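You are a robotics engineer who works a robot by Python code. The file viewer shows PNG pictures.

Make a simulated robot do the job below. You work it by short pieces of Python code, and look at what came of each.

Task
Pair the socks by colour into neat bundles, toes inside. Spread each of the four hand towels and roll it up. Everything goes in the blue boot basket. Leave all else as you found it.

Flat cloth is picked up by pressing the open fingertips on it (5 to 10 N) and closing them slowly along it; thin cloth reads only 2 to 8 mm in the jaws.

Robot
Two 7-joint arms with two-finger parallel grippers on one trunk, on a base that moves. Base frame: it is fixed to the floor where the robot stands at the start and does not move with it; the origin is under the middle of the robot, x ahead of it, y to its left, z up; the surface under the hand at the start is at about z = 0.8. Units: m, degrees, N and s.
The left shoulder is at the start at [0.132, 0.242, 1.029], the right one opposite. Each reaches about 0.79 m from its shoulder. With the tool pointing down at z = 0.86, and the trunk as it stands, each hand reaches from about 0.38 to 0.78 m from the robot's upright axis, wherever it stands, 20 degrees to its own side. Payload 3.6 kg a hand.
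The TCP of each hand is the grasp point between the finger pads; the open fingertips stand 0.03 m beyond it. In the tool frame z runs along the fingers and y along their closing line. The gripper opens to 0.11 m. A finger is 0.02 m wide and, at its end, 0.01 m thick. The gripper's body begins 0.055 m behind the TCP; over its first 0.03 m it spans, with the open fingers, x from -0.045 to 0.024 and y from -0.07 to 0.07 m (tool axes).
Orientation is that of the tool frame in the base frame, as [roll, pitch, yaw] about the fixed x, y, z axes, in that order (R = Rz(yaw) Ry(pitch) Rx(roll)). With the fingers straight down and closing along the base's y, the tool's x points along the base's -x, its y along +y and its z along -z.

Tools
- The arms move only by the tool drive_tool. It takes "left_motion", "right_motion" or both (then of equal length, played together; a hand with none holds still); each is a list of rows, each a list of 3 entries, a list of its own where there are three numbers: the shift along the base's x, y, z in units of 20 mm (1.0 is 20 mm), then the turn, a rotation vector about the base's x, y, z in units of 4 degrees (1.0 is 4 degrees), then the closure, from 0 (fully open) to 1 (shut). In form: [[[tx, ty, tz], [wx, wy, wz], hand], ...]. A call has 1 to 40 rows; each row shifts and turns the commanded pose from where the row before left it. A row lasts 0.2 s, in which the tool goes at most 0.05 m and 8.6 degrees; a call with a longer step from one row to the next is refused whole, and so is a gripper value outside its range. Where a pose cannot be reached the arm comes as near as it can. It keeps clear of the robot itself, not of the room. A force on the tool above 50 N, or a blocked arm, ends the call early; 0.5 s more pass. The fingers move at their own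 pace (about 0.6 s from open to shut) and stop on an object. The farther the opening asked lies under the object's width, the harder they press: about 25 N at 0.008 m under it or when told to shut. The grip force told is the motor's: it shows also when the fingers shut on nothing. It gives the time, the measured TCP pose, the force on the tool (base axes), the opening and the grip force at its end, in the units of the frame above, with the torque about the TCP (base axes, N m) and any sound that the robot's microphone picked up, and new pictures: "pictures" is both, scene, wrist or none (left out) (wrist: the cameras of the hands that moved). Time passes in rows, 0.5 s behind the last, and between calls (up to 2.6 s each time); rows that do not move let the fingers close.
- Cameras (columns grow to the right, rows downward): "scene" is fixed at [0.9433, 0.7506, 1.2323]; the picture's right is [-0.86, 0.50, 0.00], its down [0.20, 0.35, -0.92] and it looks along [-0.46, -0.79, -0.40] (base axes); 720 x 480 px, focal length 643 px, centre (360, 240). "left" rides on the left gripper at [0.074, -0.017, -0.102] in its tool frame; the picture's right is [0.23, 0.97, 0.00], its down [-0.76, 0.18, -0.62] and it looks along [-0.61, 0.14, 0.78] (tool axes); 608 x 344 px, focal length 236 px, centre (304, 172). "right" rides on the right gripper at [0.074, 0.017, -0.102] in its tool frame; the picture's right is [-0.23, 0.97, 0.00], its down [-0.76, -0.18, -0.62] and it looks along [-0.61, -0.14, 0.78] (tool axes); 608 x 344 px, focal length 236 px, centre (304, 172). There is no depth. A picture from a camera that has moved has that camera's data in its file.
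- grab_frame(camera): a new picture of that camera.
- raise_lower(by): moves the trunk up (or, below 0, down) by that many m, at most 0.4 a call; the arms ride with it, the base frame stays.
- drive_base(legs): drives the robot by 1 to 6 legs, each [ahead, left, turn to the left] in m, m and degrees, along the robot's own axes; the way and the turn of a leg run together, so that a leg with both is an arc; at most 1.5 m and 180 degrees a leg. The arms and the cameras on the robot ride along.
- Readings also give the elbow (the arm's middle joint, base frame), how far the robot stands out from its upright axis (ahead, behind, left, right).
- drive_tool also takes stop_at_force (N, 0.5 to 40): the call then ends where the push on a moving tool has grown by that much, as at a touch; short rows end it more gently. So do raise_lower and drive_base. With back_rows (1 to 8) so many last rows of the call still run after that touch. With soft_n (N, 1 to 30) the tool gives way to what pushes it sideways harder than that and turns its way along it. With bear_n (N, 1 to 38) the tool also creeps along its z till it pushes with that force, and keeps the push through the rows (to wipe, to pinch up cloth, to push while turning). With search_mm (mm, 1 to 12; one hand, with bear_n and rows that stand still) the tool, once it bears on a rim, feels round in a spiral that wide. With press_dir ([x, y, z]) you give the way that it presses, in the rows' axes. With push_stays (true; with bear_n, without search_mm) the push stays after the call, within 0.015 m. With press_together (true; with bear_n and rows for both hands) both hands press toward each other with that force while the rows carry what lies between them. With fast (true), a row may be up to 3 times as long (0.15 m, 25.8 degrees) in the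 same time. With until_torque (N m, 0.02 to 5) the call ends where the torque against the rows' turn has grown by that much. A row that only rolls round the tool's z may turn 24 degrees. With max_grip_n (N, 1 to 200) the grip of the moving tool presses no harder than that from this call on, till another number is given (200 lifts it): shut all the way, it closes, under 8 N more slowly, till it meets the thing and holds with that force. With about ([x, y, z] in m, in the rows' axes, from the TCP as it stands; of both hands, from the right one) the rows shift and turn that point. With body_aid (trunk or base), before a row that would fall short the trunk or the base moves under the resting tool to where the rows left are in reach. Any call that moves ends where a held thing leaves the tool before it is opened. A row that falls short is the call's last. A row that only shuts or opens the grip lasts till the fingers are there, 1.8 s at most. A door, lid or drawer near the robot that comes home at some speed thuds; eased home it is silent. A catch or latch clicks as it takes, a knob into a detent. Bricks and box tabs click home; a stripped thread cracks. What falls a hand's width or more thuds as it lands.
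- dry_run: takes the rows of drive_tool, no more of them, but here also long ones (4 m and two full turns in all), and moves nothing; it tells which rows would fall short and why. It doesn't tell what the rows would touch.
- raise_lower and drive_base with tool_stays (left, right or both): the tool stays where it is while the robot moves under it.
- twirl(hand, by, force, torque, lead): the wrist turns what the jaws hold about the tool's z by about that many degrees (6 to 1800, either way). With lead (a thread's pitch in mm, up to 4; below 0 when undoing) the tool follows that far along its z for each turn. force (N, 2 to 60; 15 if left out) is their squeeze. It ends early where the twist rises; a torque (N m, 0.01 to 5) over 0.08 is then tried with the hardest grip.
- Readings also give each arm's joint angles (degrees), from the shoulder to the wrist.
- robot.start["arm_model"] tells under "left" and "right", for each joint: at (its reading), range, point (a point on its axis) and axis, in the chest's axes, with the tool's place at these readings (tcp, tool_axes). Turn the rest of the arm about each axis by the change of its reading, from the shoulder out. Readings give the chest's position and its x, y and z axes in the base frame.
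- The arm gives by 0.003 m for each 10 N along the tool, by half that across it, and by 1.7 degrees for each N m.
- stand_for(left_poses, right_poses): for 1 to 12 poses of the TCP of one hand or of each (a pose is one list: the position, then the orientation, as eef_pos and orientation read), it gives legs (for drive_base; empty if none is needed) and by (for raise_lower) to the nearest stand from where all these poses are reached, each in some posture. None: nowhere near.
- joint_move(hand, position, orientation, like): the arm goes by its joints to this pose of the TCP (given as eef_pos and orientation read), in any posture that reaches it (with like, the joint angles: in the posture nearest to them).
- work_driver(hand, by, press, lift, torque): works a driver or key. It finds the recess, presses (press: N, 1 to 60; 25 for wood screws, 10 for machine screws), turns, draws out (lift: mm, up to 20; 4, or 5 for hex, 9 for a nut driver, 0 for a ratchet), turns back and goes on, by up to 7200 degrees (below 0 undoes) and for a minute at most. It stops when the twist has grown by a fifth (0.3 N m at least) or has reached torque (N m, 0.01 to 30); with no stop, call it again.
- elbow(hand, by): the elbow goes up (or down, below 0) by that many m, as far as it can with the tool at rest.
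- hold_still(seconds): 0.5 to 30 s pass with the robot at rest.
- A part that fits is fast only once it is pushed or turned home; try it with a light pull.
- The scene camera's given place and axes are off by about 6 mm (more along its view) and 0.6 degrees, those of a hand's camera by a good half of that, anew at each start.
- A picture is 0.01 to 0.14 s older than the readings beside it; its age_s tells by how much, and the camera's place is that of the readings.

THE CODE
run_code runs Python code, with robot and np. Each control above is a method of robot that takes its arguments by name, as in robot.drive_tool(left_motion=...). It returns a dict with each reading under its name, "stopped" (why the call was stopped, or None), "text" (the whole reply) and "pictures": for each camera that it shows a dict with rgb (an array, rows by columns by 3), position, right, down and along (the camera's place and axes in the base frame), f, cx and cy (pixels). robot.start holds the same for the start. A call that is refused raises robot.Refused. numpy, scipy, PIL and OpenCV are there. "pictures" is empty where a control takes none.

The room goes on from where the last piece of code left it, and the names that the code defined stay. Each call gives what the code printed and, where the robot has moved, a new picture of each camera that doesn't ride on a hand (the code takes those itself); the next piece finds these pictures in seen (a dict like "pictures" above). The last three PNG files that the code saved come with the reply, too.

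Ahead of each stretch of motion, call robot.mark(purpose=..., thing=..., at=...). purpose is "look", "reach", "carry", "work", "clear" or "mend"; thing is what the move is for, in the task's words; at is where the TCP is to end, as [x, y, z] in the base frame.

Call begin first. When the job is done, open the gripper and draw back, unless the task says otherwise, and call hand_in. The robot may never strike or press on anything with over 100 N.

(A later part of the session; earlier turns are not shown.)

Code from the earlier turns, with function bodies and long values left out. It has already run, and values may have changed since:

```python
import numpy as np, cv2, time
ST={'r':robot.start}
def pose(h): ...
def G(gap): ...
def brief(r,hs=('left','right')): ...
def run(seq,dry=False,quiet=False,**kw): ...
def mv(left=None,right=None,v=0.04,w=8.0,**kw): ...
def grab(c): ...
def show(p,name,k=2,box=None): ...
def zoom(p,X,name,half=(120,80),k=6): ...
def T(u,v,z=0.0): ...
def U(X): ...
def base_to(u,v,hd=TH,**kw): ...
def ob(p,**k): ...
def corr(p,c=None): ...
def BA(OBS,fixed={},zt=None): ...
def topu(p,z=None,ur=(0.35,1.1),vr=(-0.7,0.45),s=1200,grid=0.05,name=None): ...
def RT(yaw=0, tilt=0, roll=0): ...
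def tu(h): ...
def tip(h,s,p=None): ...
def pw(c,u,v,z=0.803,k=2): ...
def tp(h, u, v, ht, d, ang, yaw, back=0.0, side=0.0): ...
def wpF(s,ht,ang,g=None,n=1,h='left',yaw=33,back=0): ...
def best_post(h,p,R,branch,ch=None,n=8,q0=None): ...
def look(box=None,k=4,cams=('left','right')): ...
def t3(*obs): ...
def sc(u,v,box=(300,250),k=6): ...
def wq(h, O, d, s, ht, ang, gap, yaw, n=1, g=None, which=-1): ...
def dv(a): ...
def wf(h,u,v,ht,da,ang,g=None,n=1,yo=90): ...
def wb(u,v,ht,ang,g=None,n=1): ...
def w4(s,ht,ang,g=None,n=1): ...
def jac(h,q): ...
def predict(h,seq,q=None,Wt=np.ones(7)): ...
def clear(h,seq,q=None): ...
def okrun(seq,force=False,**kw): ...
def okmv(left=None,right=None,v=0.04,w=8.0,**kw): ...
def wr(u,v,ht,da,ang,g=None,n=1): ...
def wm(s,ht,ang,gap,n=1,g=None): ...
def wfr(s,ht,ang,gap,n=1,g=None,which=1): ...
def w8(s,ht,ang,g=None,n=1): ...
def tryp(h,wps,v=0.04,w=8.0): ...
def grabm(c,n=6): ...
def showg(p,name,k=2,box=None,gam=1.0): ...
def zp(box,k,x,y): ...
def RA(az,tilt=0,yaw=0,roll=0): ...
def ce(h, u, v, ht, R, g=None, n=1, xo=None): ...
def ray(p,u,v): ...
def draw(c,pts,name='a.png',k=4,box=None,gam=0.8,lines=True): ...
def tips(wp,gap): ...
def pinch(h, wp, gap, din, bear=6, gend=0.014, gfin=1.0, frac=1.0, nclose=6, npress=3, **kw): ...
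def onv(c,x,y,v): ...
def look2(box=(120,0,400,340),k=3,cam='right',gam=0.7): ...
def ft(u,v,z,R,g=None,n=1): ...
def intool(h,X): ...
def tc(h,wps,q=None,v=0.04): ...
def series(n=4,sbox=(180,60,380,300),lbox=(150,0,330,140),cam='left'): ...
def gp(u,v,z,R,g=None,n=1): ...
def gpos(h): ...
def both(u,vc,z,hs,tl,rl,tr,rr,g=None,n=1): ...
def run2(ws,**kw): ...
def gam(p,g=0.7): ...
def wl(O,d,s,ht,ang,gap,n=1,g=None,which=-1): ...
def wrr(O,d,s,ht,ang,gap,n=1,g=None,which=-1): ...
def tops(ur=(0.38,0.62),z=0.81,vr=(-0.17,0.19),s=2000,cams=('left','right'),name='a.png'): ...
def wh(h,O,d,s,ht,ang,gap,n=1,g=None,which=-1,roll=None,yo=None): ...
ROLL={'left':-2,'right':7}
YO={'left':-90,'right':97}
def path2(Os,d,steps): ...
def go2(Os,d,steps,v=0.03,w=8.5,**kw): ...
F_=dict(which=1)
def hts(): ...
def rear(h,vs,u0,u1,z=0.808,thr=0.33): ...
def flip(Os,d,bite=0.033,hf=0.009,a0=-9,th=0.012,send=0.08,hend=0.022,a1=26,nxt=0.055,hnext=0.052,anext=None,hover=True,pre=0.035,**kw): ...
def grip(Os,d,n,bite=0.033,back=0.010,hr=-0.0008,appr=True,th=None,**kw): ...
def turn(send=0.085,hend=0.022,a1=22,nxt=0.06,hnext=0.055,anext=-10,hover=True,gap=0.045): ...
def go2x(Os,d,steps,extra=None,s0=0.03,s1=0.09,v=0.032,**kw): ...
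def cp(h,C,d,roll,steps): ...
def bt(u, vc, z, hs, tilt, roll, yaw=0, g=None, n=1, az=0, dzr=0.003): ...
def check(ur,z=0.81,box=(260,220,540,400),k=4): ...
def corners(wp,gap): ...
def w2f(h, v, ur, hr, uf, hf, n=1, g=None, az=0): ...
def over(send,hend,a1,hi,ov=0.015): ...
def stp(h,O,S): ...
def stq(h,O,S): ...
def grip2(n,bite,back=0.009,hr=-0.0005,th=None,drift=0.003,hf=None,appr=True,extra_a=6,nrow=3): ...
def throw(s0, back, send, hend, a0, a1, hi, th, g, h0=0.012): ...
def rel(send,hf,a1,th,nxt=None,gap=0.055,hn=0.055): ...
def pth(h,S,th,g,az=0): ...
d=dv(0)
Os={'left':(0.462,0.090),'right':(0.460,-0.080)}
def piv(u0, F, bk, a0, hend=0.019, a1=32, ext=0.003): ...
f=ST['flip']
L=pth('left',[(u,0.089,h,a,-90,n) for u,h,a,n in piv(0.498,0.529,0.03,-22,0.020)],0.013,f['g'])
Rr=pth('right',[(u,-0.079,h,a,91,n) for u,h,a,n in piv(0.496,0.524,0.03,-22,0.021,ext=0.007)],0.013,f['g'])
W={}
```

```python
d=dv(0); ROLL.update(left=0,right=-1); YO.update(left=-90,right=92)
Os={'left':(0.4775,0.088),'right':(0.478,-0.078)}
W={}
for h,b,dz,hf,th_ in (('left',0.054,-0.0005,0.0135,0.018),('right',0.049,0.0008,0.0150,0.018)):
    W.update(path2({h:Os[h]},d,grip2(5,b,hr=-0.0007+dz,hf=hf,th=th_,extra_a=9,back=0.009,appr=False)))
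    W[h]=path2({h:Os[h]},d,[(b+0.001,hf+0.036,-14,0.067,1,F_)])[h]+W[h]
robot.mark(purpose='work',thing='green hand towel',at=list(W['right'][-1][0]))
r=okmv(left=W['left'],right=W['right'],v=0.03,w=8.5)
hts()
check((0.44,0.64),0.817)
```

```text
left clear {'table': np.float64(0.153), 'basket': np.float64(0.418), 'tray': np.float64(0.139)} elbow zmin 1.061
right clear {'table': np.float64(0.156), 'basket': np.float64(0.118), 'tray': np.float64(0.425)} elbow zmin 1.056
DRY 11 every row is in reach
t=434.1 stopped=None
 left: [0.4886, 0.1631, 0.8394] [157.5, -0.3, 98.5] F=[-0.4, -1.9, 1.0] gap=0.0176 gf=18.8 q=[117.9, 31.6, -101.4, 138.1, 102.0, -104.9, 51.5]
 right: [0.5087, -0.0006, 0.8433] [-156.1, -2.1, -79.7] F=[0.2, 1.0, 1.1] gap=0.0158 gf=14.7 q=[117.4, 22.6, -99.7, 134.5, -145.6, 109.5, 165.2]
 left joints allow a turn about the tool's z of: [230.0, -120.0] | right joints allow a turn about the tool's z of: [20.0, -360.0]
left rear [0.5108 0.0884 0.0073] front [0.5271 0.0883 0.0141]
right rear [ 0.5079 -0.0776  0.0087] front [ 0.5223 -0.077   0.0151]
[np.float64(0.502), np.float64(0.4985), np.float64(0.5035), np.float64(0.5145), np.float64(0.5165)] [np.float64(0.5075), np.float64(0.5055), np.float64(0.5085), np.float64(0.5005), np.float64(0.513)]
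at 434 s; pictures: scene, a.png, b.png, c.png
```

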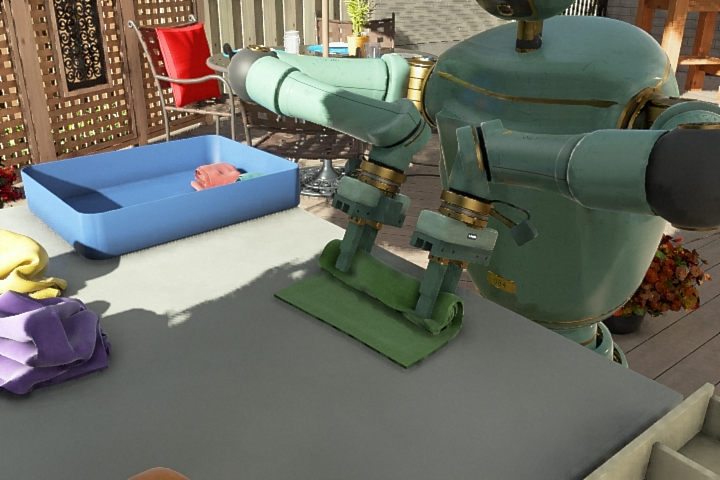

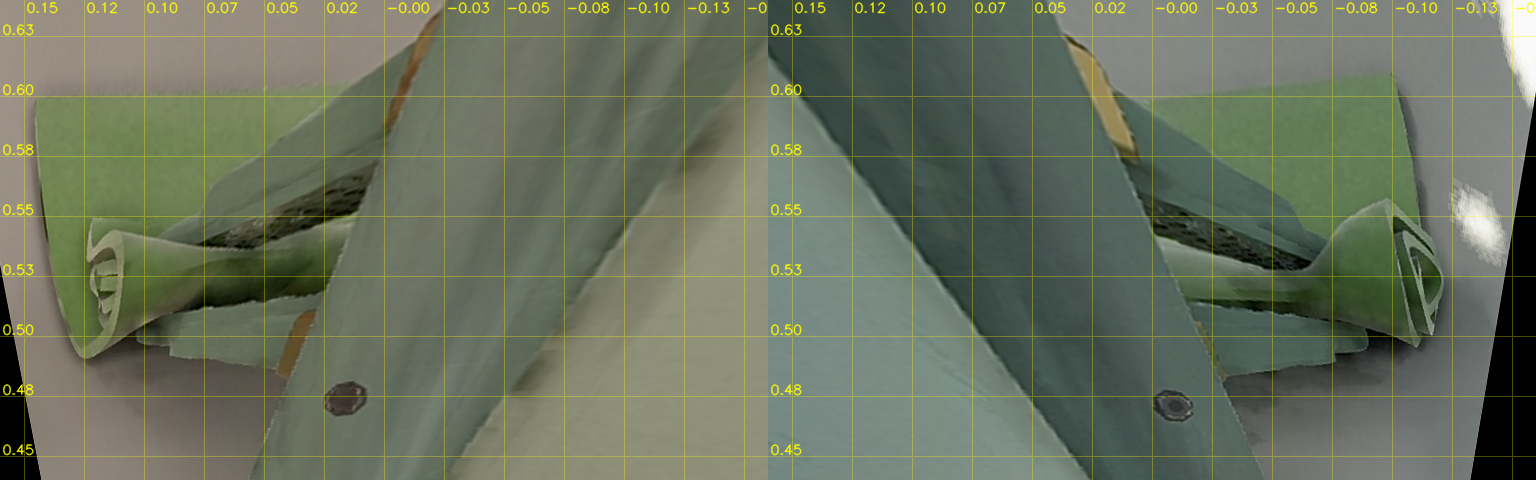

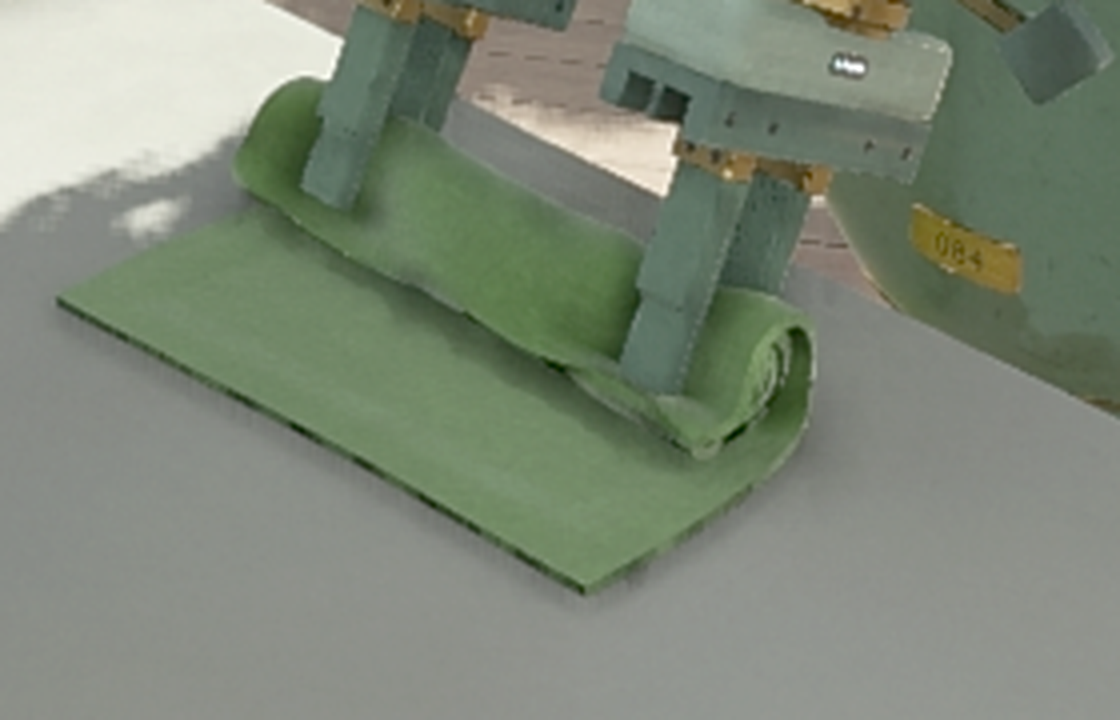

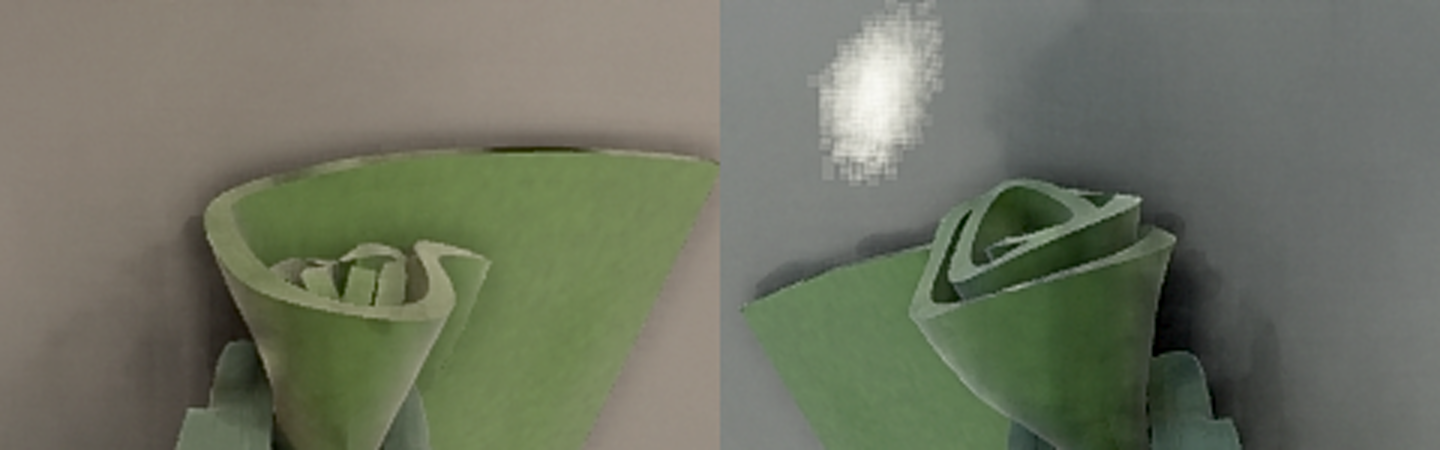

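```python
f=ST['flip']; ROLL.update(left=-1,right=-1); YO.update(right=92)
dvs=[0,0,0.003,0.007,0.009,0.010]
L=pth('left',[(u,0.0883+e,h,a,-88,n) for (u,h,a,n),e in zip(piv(0.519,0.548,0.035,-22,0.021,ext=0.005),dvs)],0.0176,f['g'])
Rr=pth('right',[(u,-0.0773+e,h+0.001,a,93,n) for (u,h,a,n),e in zip(piv(0.515,0.543,0.035,-23,0.021,ext=0.018),dvs)],0.0158,f['g'])
r=okmv(left=L,right=Rr,v=0.03,w=8.5)
hts()
check((0.44,0.62),0.817)
```

```text
left clear {'table': np.float64(0.149), 'basket': np.float64(0.423), 'tray': np.float64(0.132)} elbow zmin 1.049
right clear {'table': np.float64(0.153), 'basket': np.float64(0.102), 'tray': np.float64(0.414)} elbow zmin 1.034
DRY 11 every row is in reach
t=436.7 stopped=None
 left: [0.513, 0.1771, 0.8476] [-148.6, -0.3, 100.3] F=[-0.1, -1.6, -0.1] gap=0.0168 gf=17.2 q=[114.4, 28.3, -100.8, 95.7, 161.5, -115.0, 15.7]
 right: [0.546, 0.0149, 0.8515] [148.0, 0.7, -78.8] F=[-1.8, 1.8, -1.3] gap=0.0151 gf=13.4 q=[110.3, 17.4, -94.9, 86.1, -100.5, 121.9, 114.5]
 left joints allow a turn about the tool's z of: [210.0, -160.0] | right joints allow a turn about the tool's z of: [60.0, -280.0]
left rear [0.5109 0.0978 0.0254] front [0.5253 0.0983 0.0166]
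right rear [ 0.5198 -0.0677  0.0261] front [ 0.5326 -0.067   0.0181]
[np.float64(0.4785), np.float64(0.498), np.float64(0.505), np.float64(0.512), np.float64(0.508)] [None, np.float64(0.4935), np.float64(0.486), np.float64(0.4865), np.float64(0.4875)]
at 437 s; pictures: scene, a.png, b.png, c.png
```

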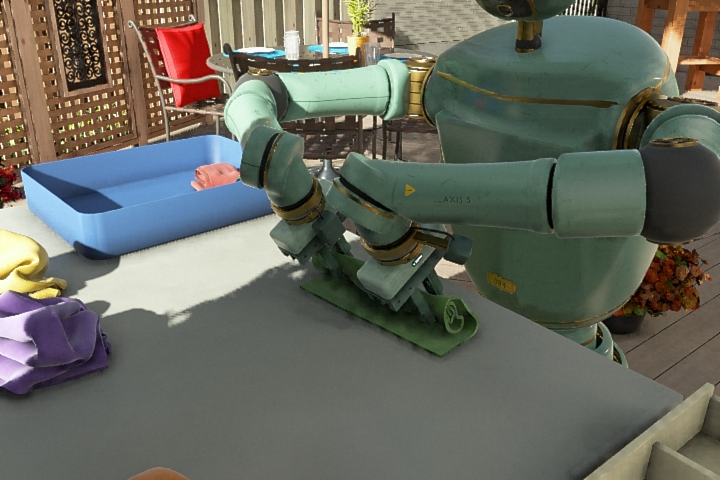

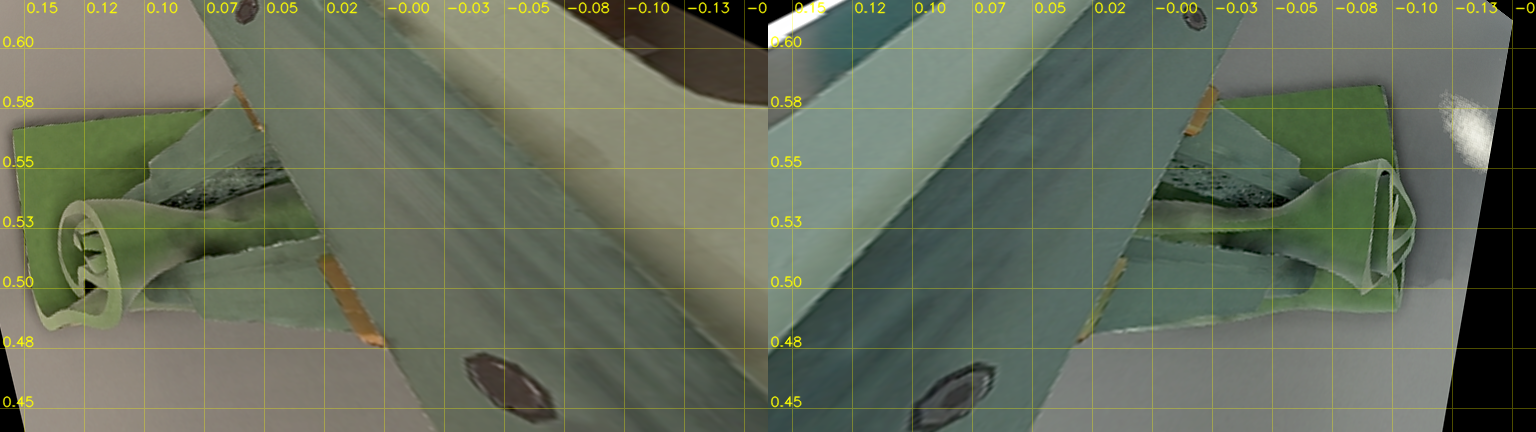

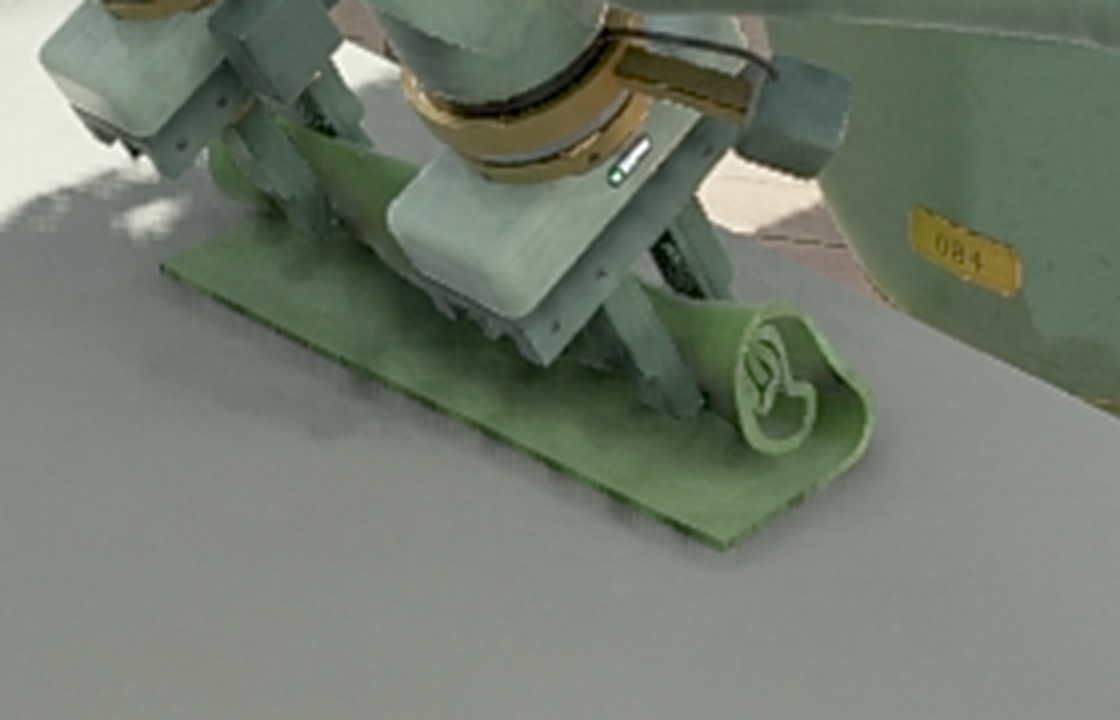

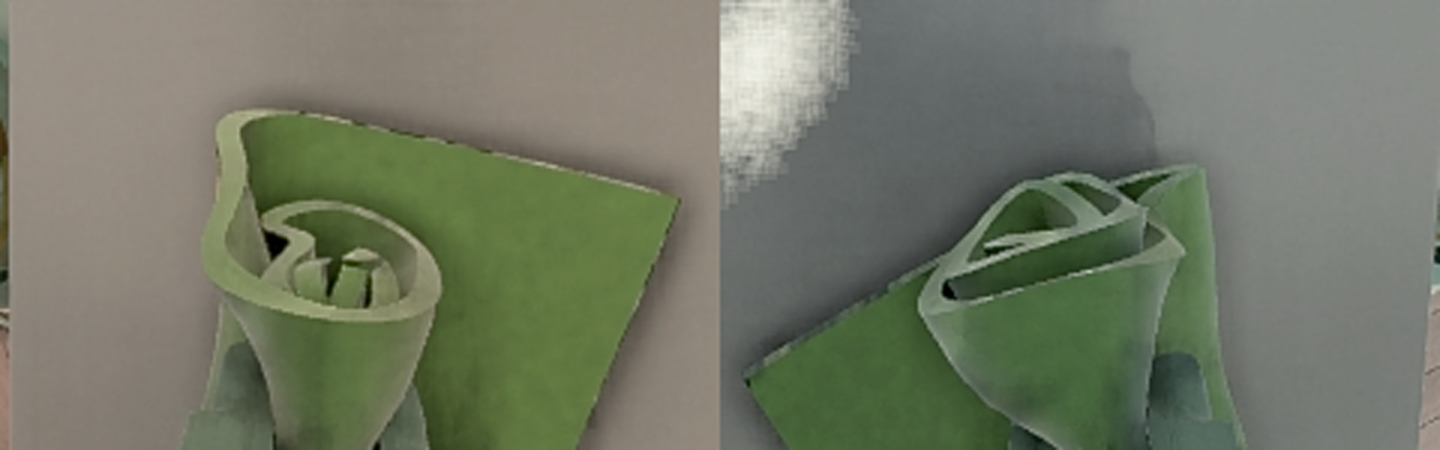

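```python
W={}; d=dv(3)
W.update(path2({'left':(0.518,0.098)},d,rel(0,0.0175,31,0.0168)))
W.update(path2({'right':(0.526,-0.067)},d,rel(0,0.0185,31,0.015)))
W['left']+=[ft(0.54,0.14,0.885,RT(-90,-8,-3),G(0.06),2),ft(0.53,0.22,0.93,RT(-90,10,-8),G(0.07),2)]
W['right']+=[ft(0.545,-0.04,0.882,RT(94,-8,0),G(0.07),2),ft(0.54,0.018,0.885,RT(95,0,0),G(0.095),2)]
robot.mark(purpose='reach',thing='green hand towel',at=list(W['right'][-1][0]))
r=okmv(left=W['left'],right=W['right'],v=0.04,w=8.5)
check((0.44,0.64),0.817)
```

```text
left clear {'table': np.float64(0.154), 'basket': np.float64(0.433), 'tray': np.float64(0.133)} elbow zmin 1.051
right clear {'table': np.float64(0.157), 'basket': np.float64(0.11), 'tray': np.float64(0.381)} elbow zmin 1.037
DRY 9 every row is in reach
t=438.9 stopped=None
 left: [0.4858, 0.3001, 0.9584] [170.3, 8.2, 98.7] F=[0.1, -0.3, -0.4] gap=0.0701 gf=0.0 q=[127.2, 64.7, -85.7, 129.3, 139.1, -109.2, 12.5]
 right: [0.5313, 0.0979, 0.9149] [179.8, -0.1, -76.4] F=[-0.4, -0.3, 0.2] gap=0.0955 gf=0.1 q=[120.2, 8.0, -88.2, 97.6, -114.7, 112.3, 137.8]
 left joints allow a turn about the tool's z of: [220.0, -180.0] | right joints allow a turn about the tool's z of: [60.0, -310.0]
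[np.float64(0.5), np.float64(0.4975), np.float64(0.4955), np.float64(0.4945), np.float64(0.4915)] [None, None, None, None, None]
at 439 s; pictures: scene, a.png, b.png, c.png
```

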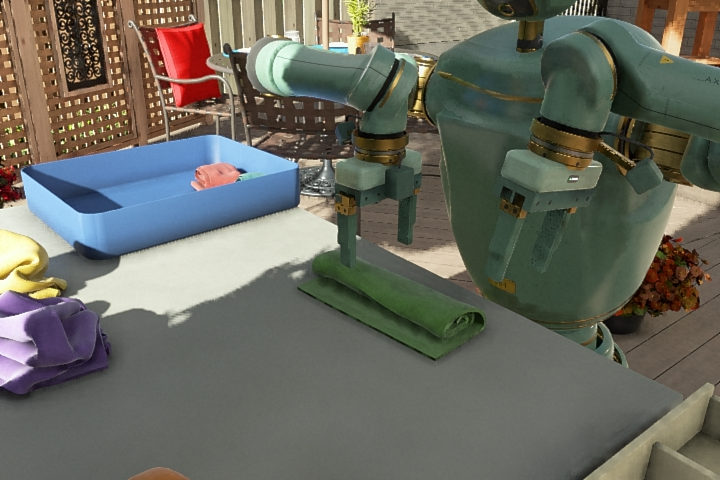

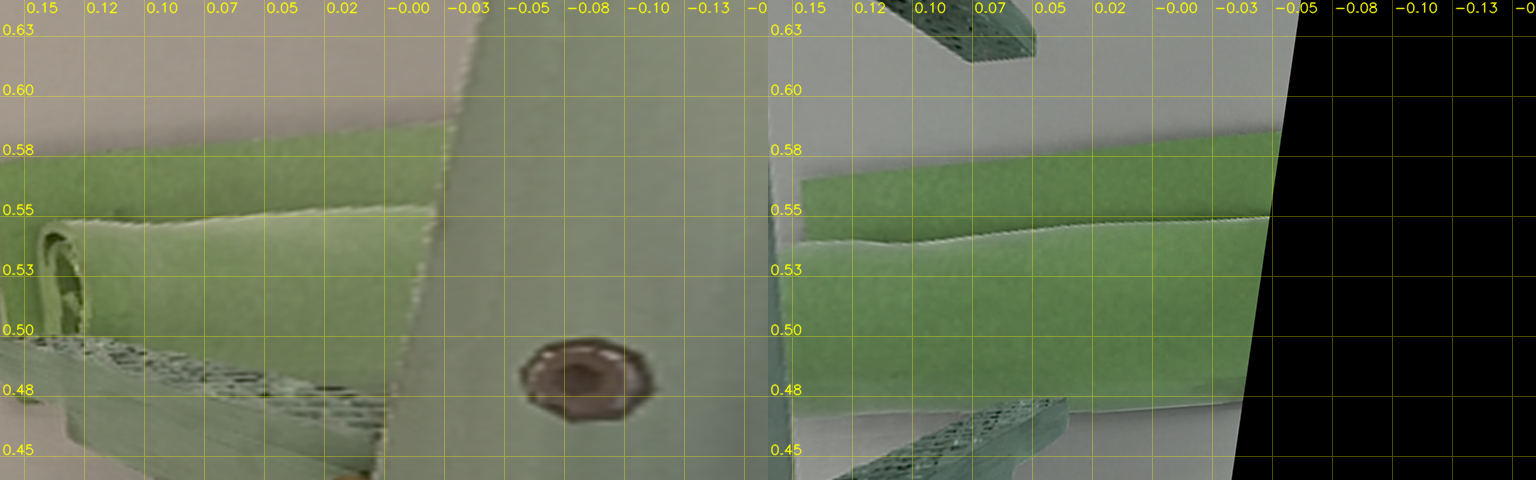

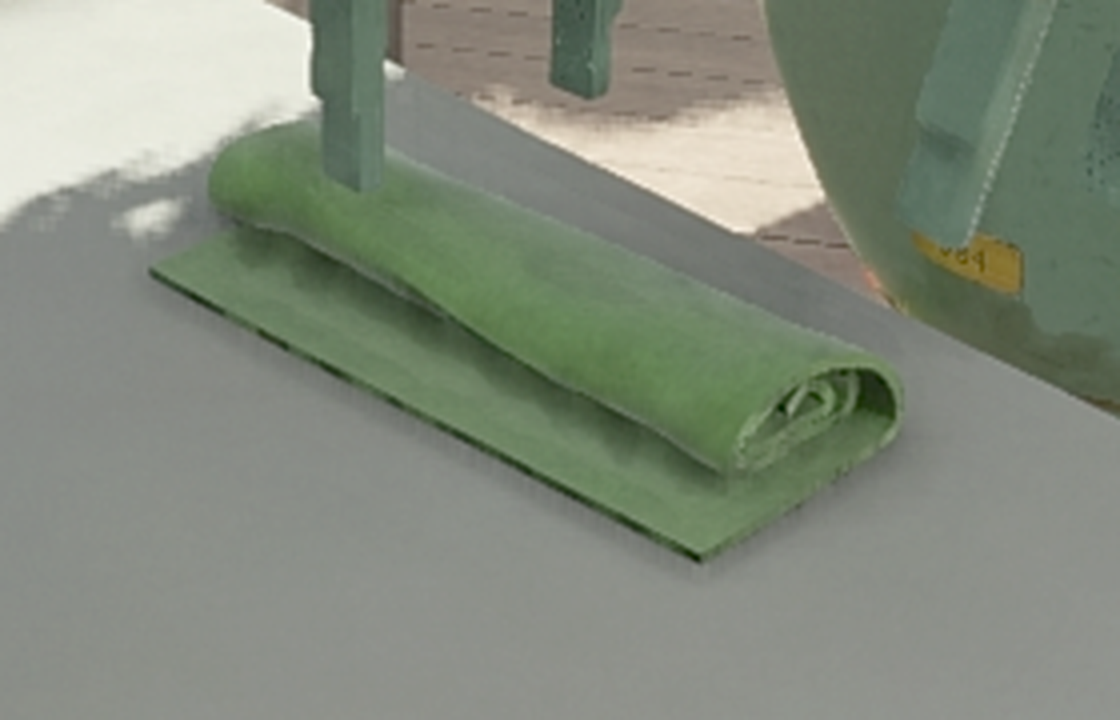

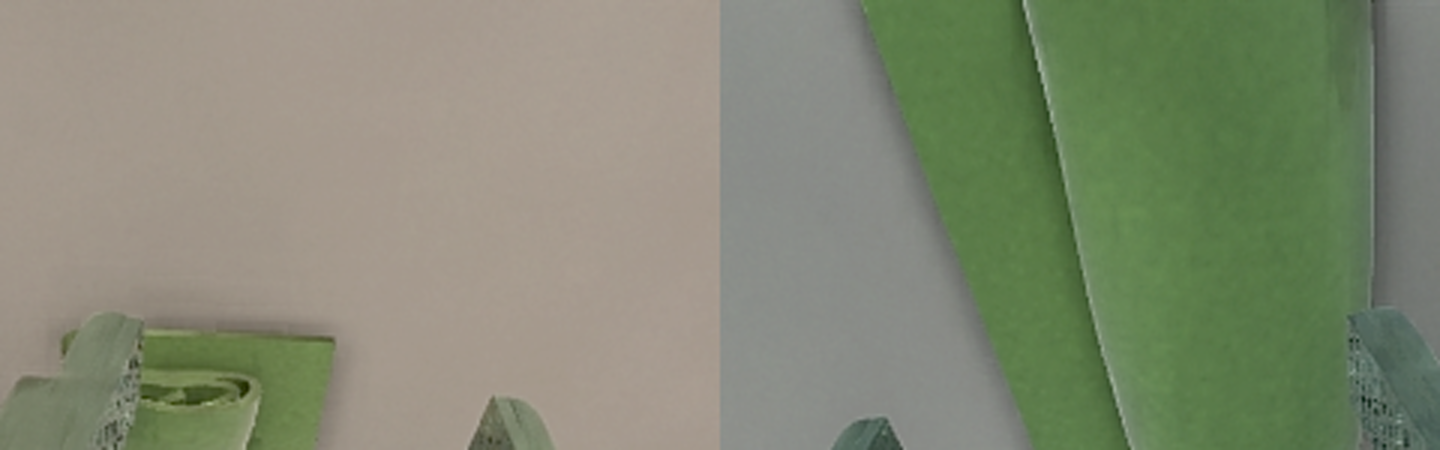

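```python
def snug(h,v,front,dl,dz=0,az=0):
    ur=front+0.0135; uf=ur+0.0075; hr=0.0047+dz; hf=0.0007+dz
    W=[w2f(h,v,ur+0.002,hr+0.042,uf+0.006,hf+0.043,2),w2f(h,v,ur,hr+0.012,uf,hf+0.012,1),w2f(h,v,ur,hr,uf,hf,2)]
    for t in (0.2,0.55,1.0): W.append(w2f(h,v,ur-t*(dl+0.004),hr,uf,hf,2))
    return W
ROLL.update(left=-1,right=-1); YO.update(left=-88,right=93)
L=snug('left',0.10,0.547,0.024); Rr=snug('right',-0.062,0.551,0.023,0.0012)
robot.mark(purpose='mend',thing='green hand towel',at=list(Rr[-1][0]))
r=okmv(left=L,right=Rr,v=0.035,w=8.5)
hts()
check((0.42,0.62),0.817)
```

```text
left clear {'table': np.float64(0.158), 'basket': np.float64(0.435), 'tray': np.float64(0.125)} elbow zmin 1.043
right clear {'table': np.float64(0.162), 'basket': np.float64(0.11), 'tray': np.float64(0.39)} elbow zmin 1.04
DRY 14 every row is in reach
t=442.2 stopped=None
 left: [0.5319, 0.1822, 0.8351] [-174.6, 0.7, 100.4] F=[0.0, 0.2, 0.8] gap=0.0359 gf=0.2 q=[113.4, 33.8, -96.1, 111.6, 130.3, -103.4, 21.6]
 right: [0.5607, 0.023, 0.8393] [174.7, -0.5, -78.6] F=[0.2, 0.5, 1.6] gap=0.0344 gf=0.0 q=[112.0, 20.9, -93.5, 103.0, -116.6, 107.4, 134.4]
 left joints allow a turn about the tool's z of: [230.0, -190.0] | right joints allow a turn about the tool's z of: [60.0, -310.0]
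left rear [0.5325 0.0996 0.0059] front [0.5682 0.1007 0.0025]
right rear [ 0.538  -0.0623  0.007 ] front [ 0.5722 -0.0607  0.0038]
[np.float64(0.4515), np.float64(0.454), np.float64(0.456), np.float64(0.457), np.float64(0.4595)] [np.float64(0.4895), np.float64(0.4755), np.float64(0.4715), np.float64(0.471), np.float64(0.4735)]
at 442 s; pictures: scene, a.png, b.png, c.png
```

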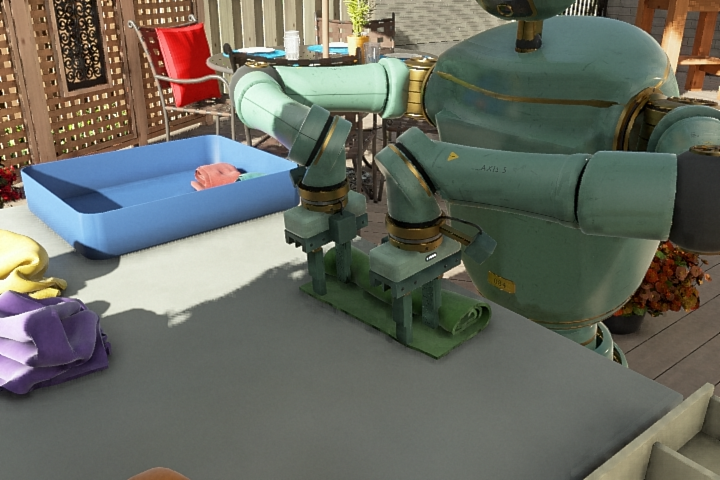

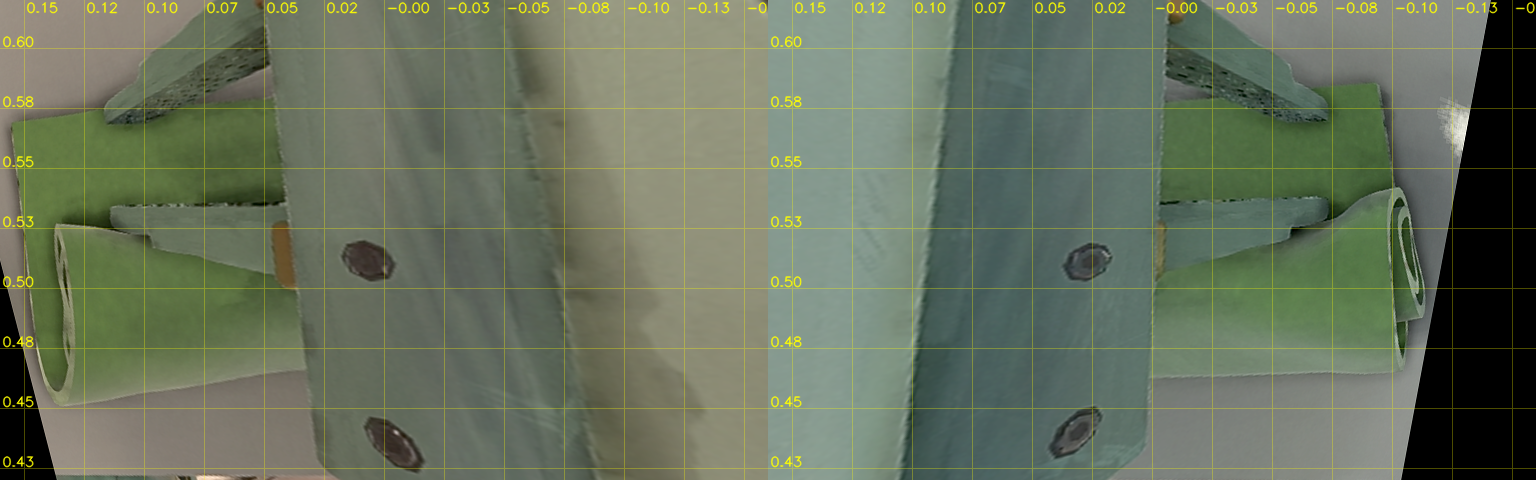

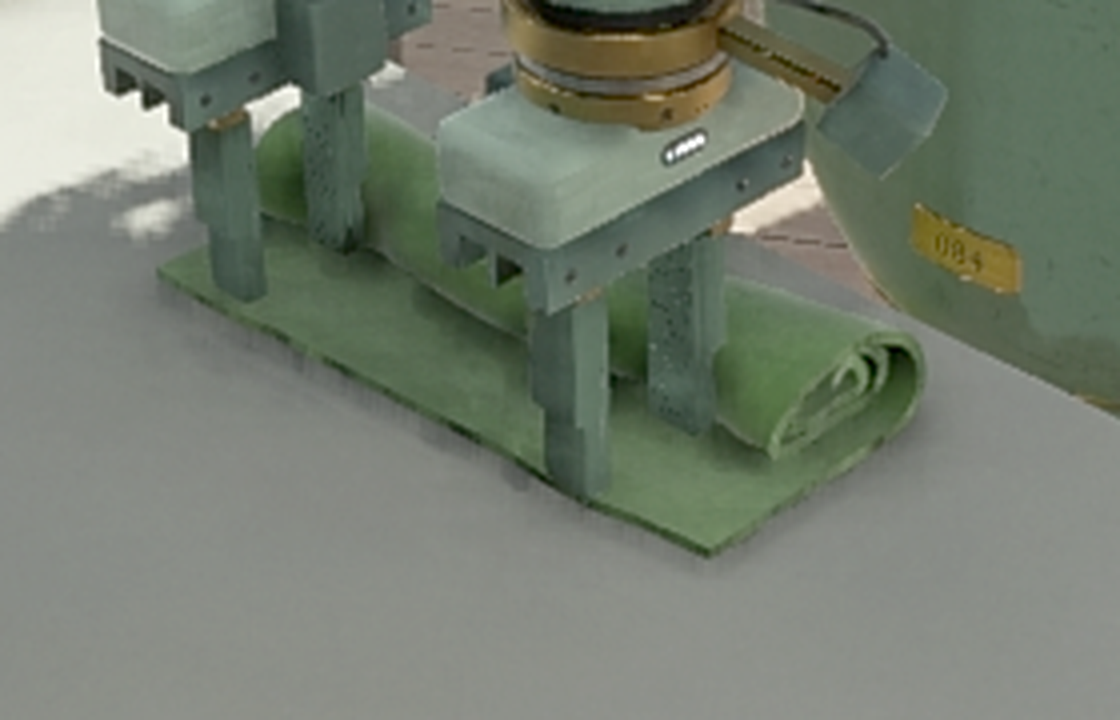

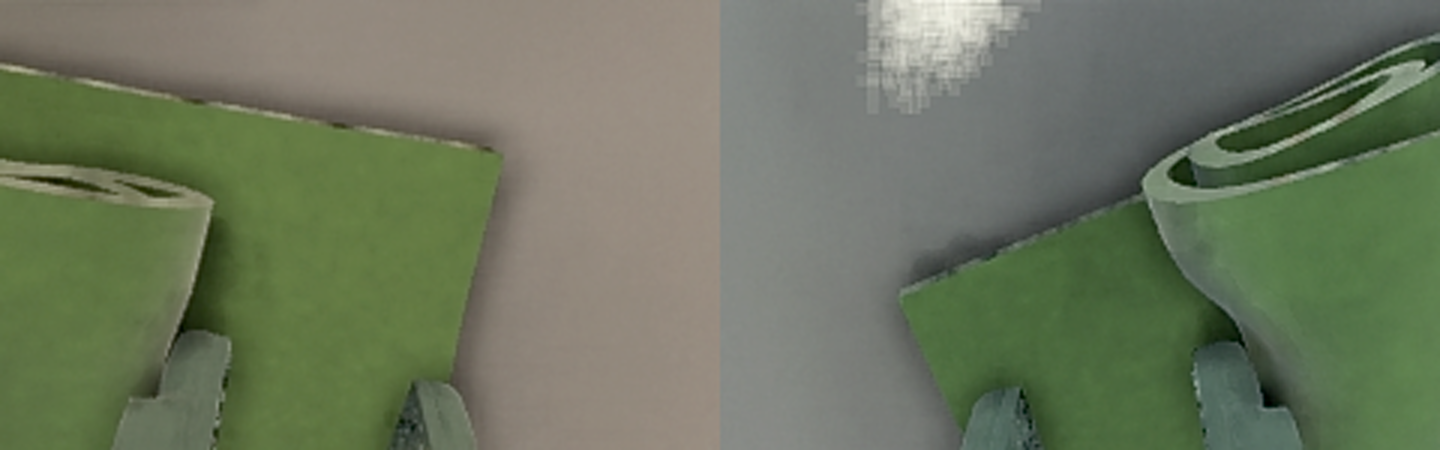

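```python
d=dv(3); ROLL.update(left=0,right=-1); YO.update(left=-90,right=91)
Os={'left':(0.458,0.098),'right':(0.465,-0.066)}
W={}
for h,b,dz,hf,th_,pre in (('left',0.049,-0.0005,0.0145,0.017,(0.10,0.535,0.572)),('right',0.050,0.0008,0.0158,0.017,(-0.062,0.541,0.576))):
    W.update(path2({h:Os[h]},d,grip2(5,b,hr=-0.0007+dz,hf=hf,th=th_,extra_a=8,back=0.011,appr=False)))
    W[h]=[w2f(h,pre[0],pre[1],0.05,pre[2],0.052,2)]+path2({h:Os[h]},d,[(b+0.002,hf+0.042,-14,0.066,2,F_)])[h]+W[h]
robot.mark(purpose='work',thing='green hand towel',at=list(W['right'][-1][0]))
r=okmv(left=W['left'],right=W['right'],v=0.03,w=8.5)
hts()
check((0.42,0.62),0.817)
```

```text
left clear {'table': np.float64(0.153), 'basket': np.float64(0.426), 'tray': np.float64(0.139)} elbow zmin 1.063
right clear {'table': np.float64(0.158), 'basket': np.float64(0.122), 'tray': np.float64(0.417)} elbow zmin 1.058
DRY 15 every row is in reach
t=445.7 stopped=stopped in row 13 (right hand): the held thing left the tool; the commanded pose is now the measured one
 left: [0.4612, 0.1693, 0.8403] [156.5, 0.4, 101.4] F=[-0.5, -0.6, 2.6] gap=0.021 gf=2.9 q=[120.6, 31.5, -104.2, 144.1, 101.8, -105.6, 60.9]
 right: [0.493, 0.0104, 0.8451] [-156.6, -1.3, -77.1] F=[-0.6, -0.9, 4.6] gap=0.0199 gf=0.8 q=[118.2, 20.2, -99.8, 135.4, -144.0, 107.6, 167.3]
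 left joints allow a turn about the tool's z of: [240.0, -110.0] | right joints allow a turn about the tool's z of: [20.0, -360.0] | stopped in row 13 (right hand): the held thing left the tool; the commanded pose is now the measured one
left rear [0.4837 0.0983 0.0076] front [0.5029 0.0993 0.016 ]
right rear [ 0.4918 -0.0639  0.0096] front [ 0.51   -0.0624  0.0175]
[np.float64(0.4755), np.float64(0.4865), np.float64(0.4895), np.float64(0.489), np.float64(0.491)] [None, np.float64(0.4865), np.float64(0.48), np.float64(0.484), np.float64(0.484)]
at 446 s; pictures: scene, a.png, b.png, c.png
```

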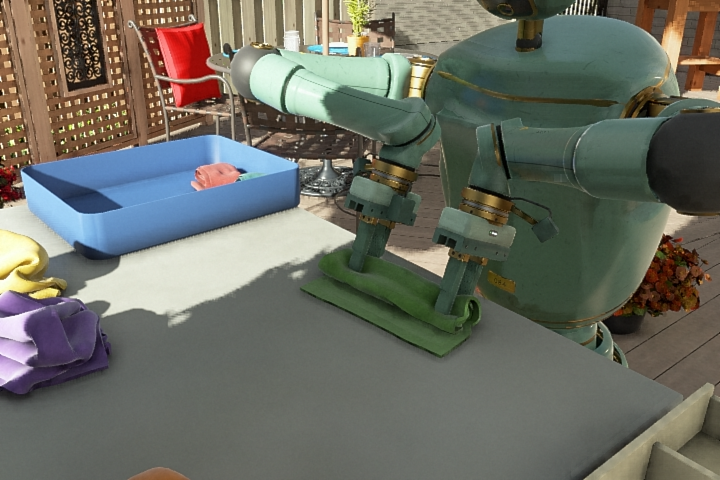

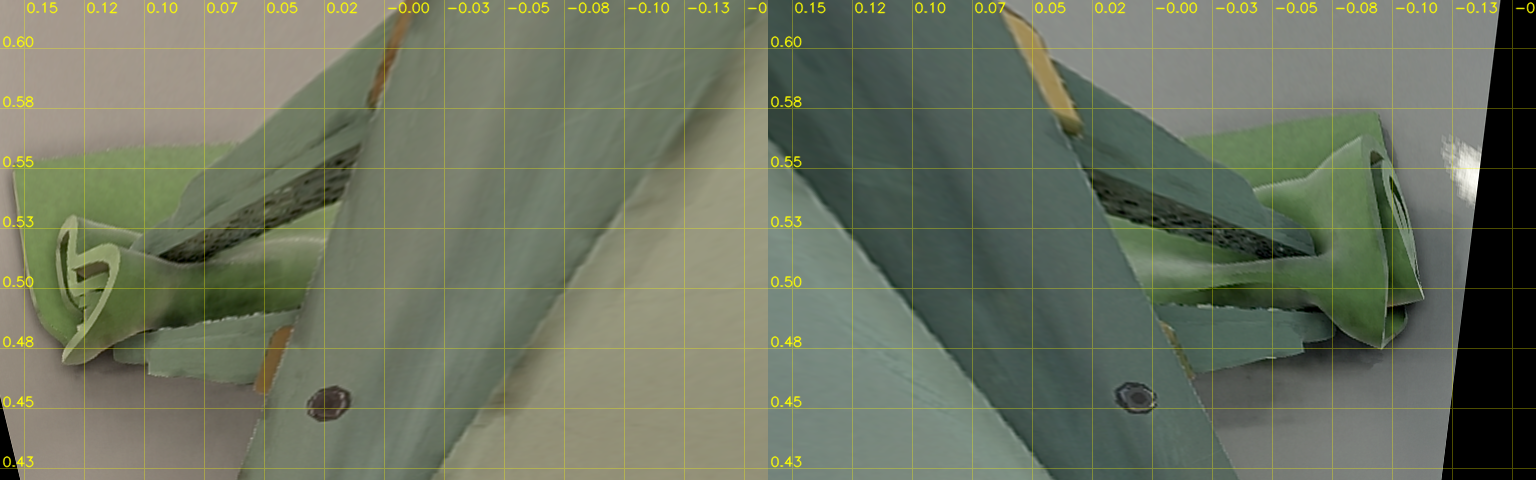

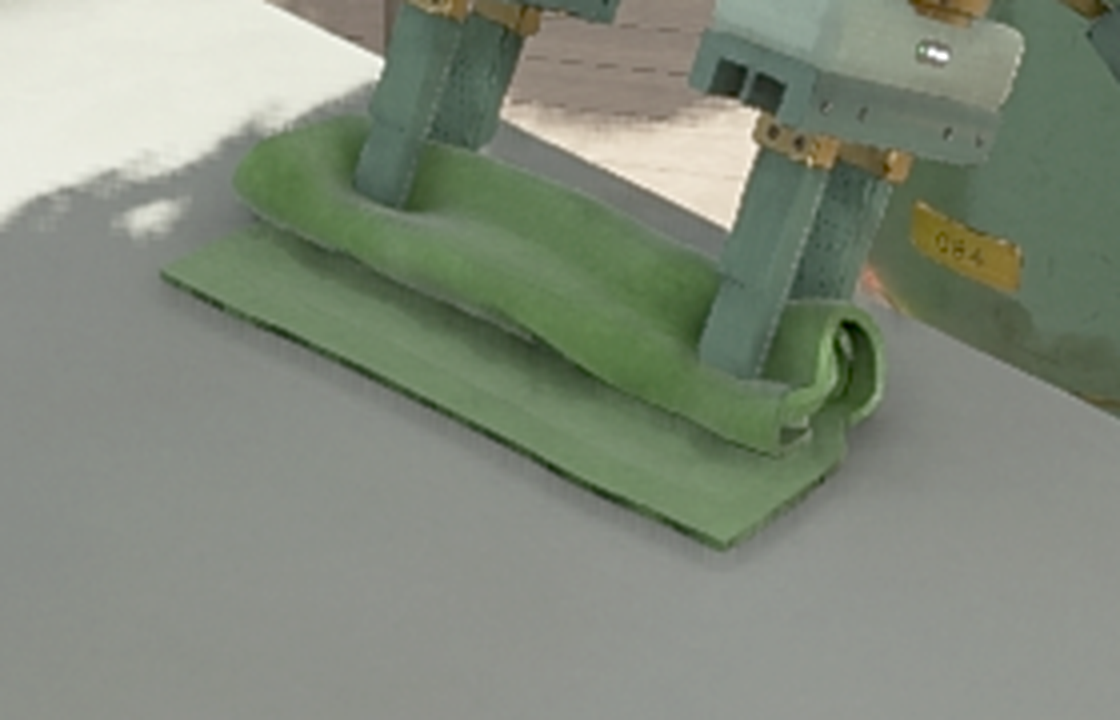

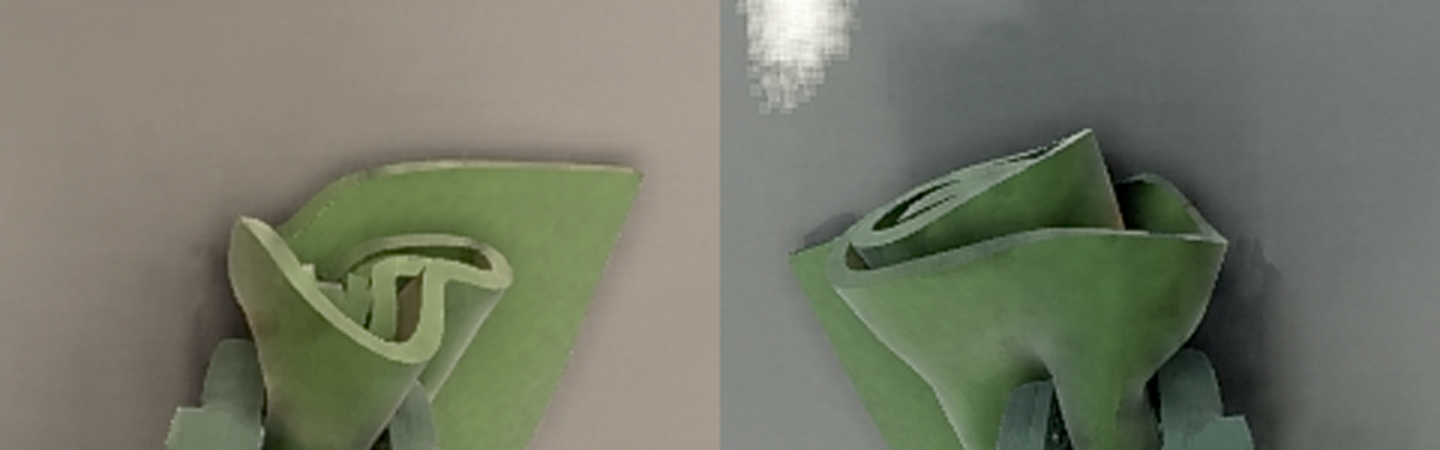

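```python
def shut(h,gcmd,gexp):
    p,R=pose(h)[:2]; g0=ST['r'][h+'_finger_gap']; y=R.apply([0,1,0]); y=y*np.sign(U(y)[0])
    return [(p+y*(g0-gexp)/2,R,G(gcmd),3)]
r=okmv(left=shut('left',0.009,0.017),right=shut('right',0.005,0.013))
hts()
check((0.42,0.62),0.817)
```

```text
left clear {'table': np.float64(0.155), 'basket': np.float64(0.426), 'tray': np.float64(0.152)} elbow zmin 1.079
right clear {'table': np.float64(0.16), 'basket': np.float64(0.132), 'tray': np.float64(0.418)} elbow zmin 1.073
DRY 3 every row is in reach
t=446.9 stopped=None
 left: [0.4631, 0.1697, 0.8416] [156.6, 0.3, 101.3] F=[-0.3, -1.2, 2.3] gap=0.0153 gf=15.8 q=[120.7, 31.7, -104.0, 143.8, 102.1, -105.5, 60.2]
 right: [0.4957, 0.0115, 0.8467] [-156.5, -1.3, -76.9] F=[-1.5, -0.5, 4.3] gap=0.0113 gf=18.9 q=[118.3, 20.3, -99.6, 134.9, -143.7, 107.3, 166.6]
 left joints allow a turn about the tool's z of: [240.0, -110.0] | right joints allow a turn about the tool's z of: [20.0, -360.0]
left rear [0.4882 0.0986 0.01  ] front [0.5022 0.0993 0.0161]
right rear [ 0.4987 -0.0629  0.0129] front [ 0.509  -0.062   0.0174]
[np.float64(0.479), np.float64(0.4925), np.float64(0.494), np.float64(0.4965), np.float64(0.4985)] [None, np.float64(0.4895), np.float64(0.4895), np.float64(0.4955), np.float64(0.4905)]
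at 447 s; pictures: scene, a.png, b.png, c.png
```

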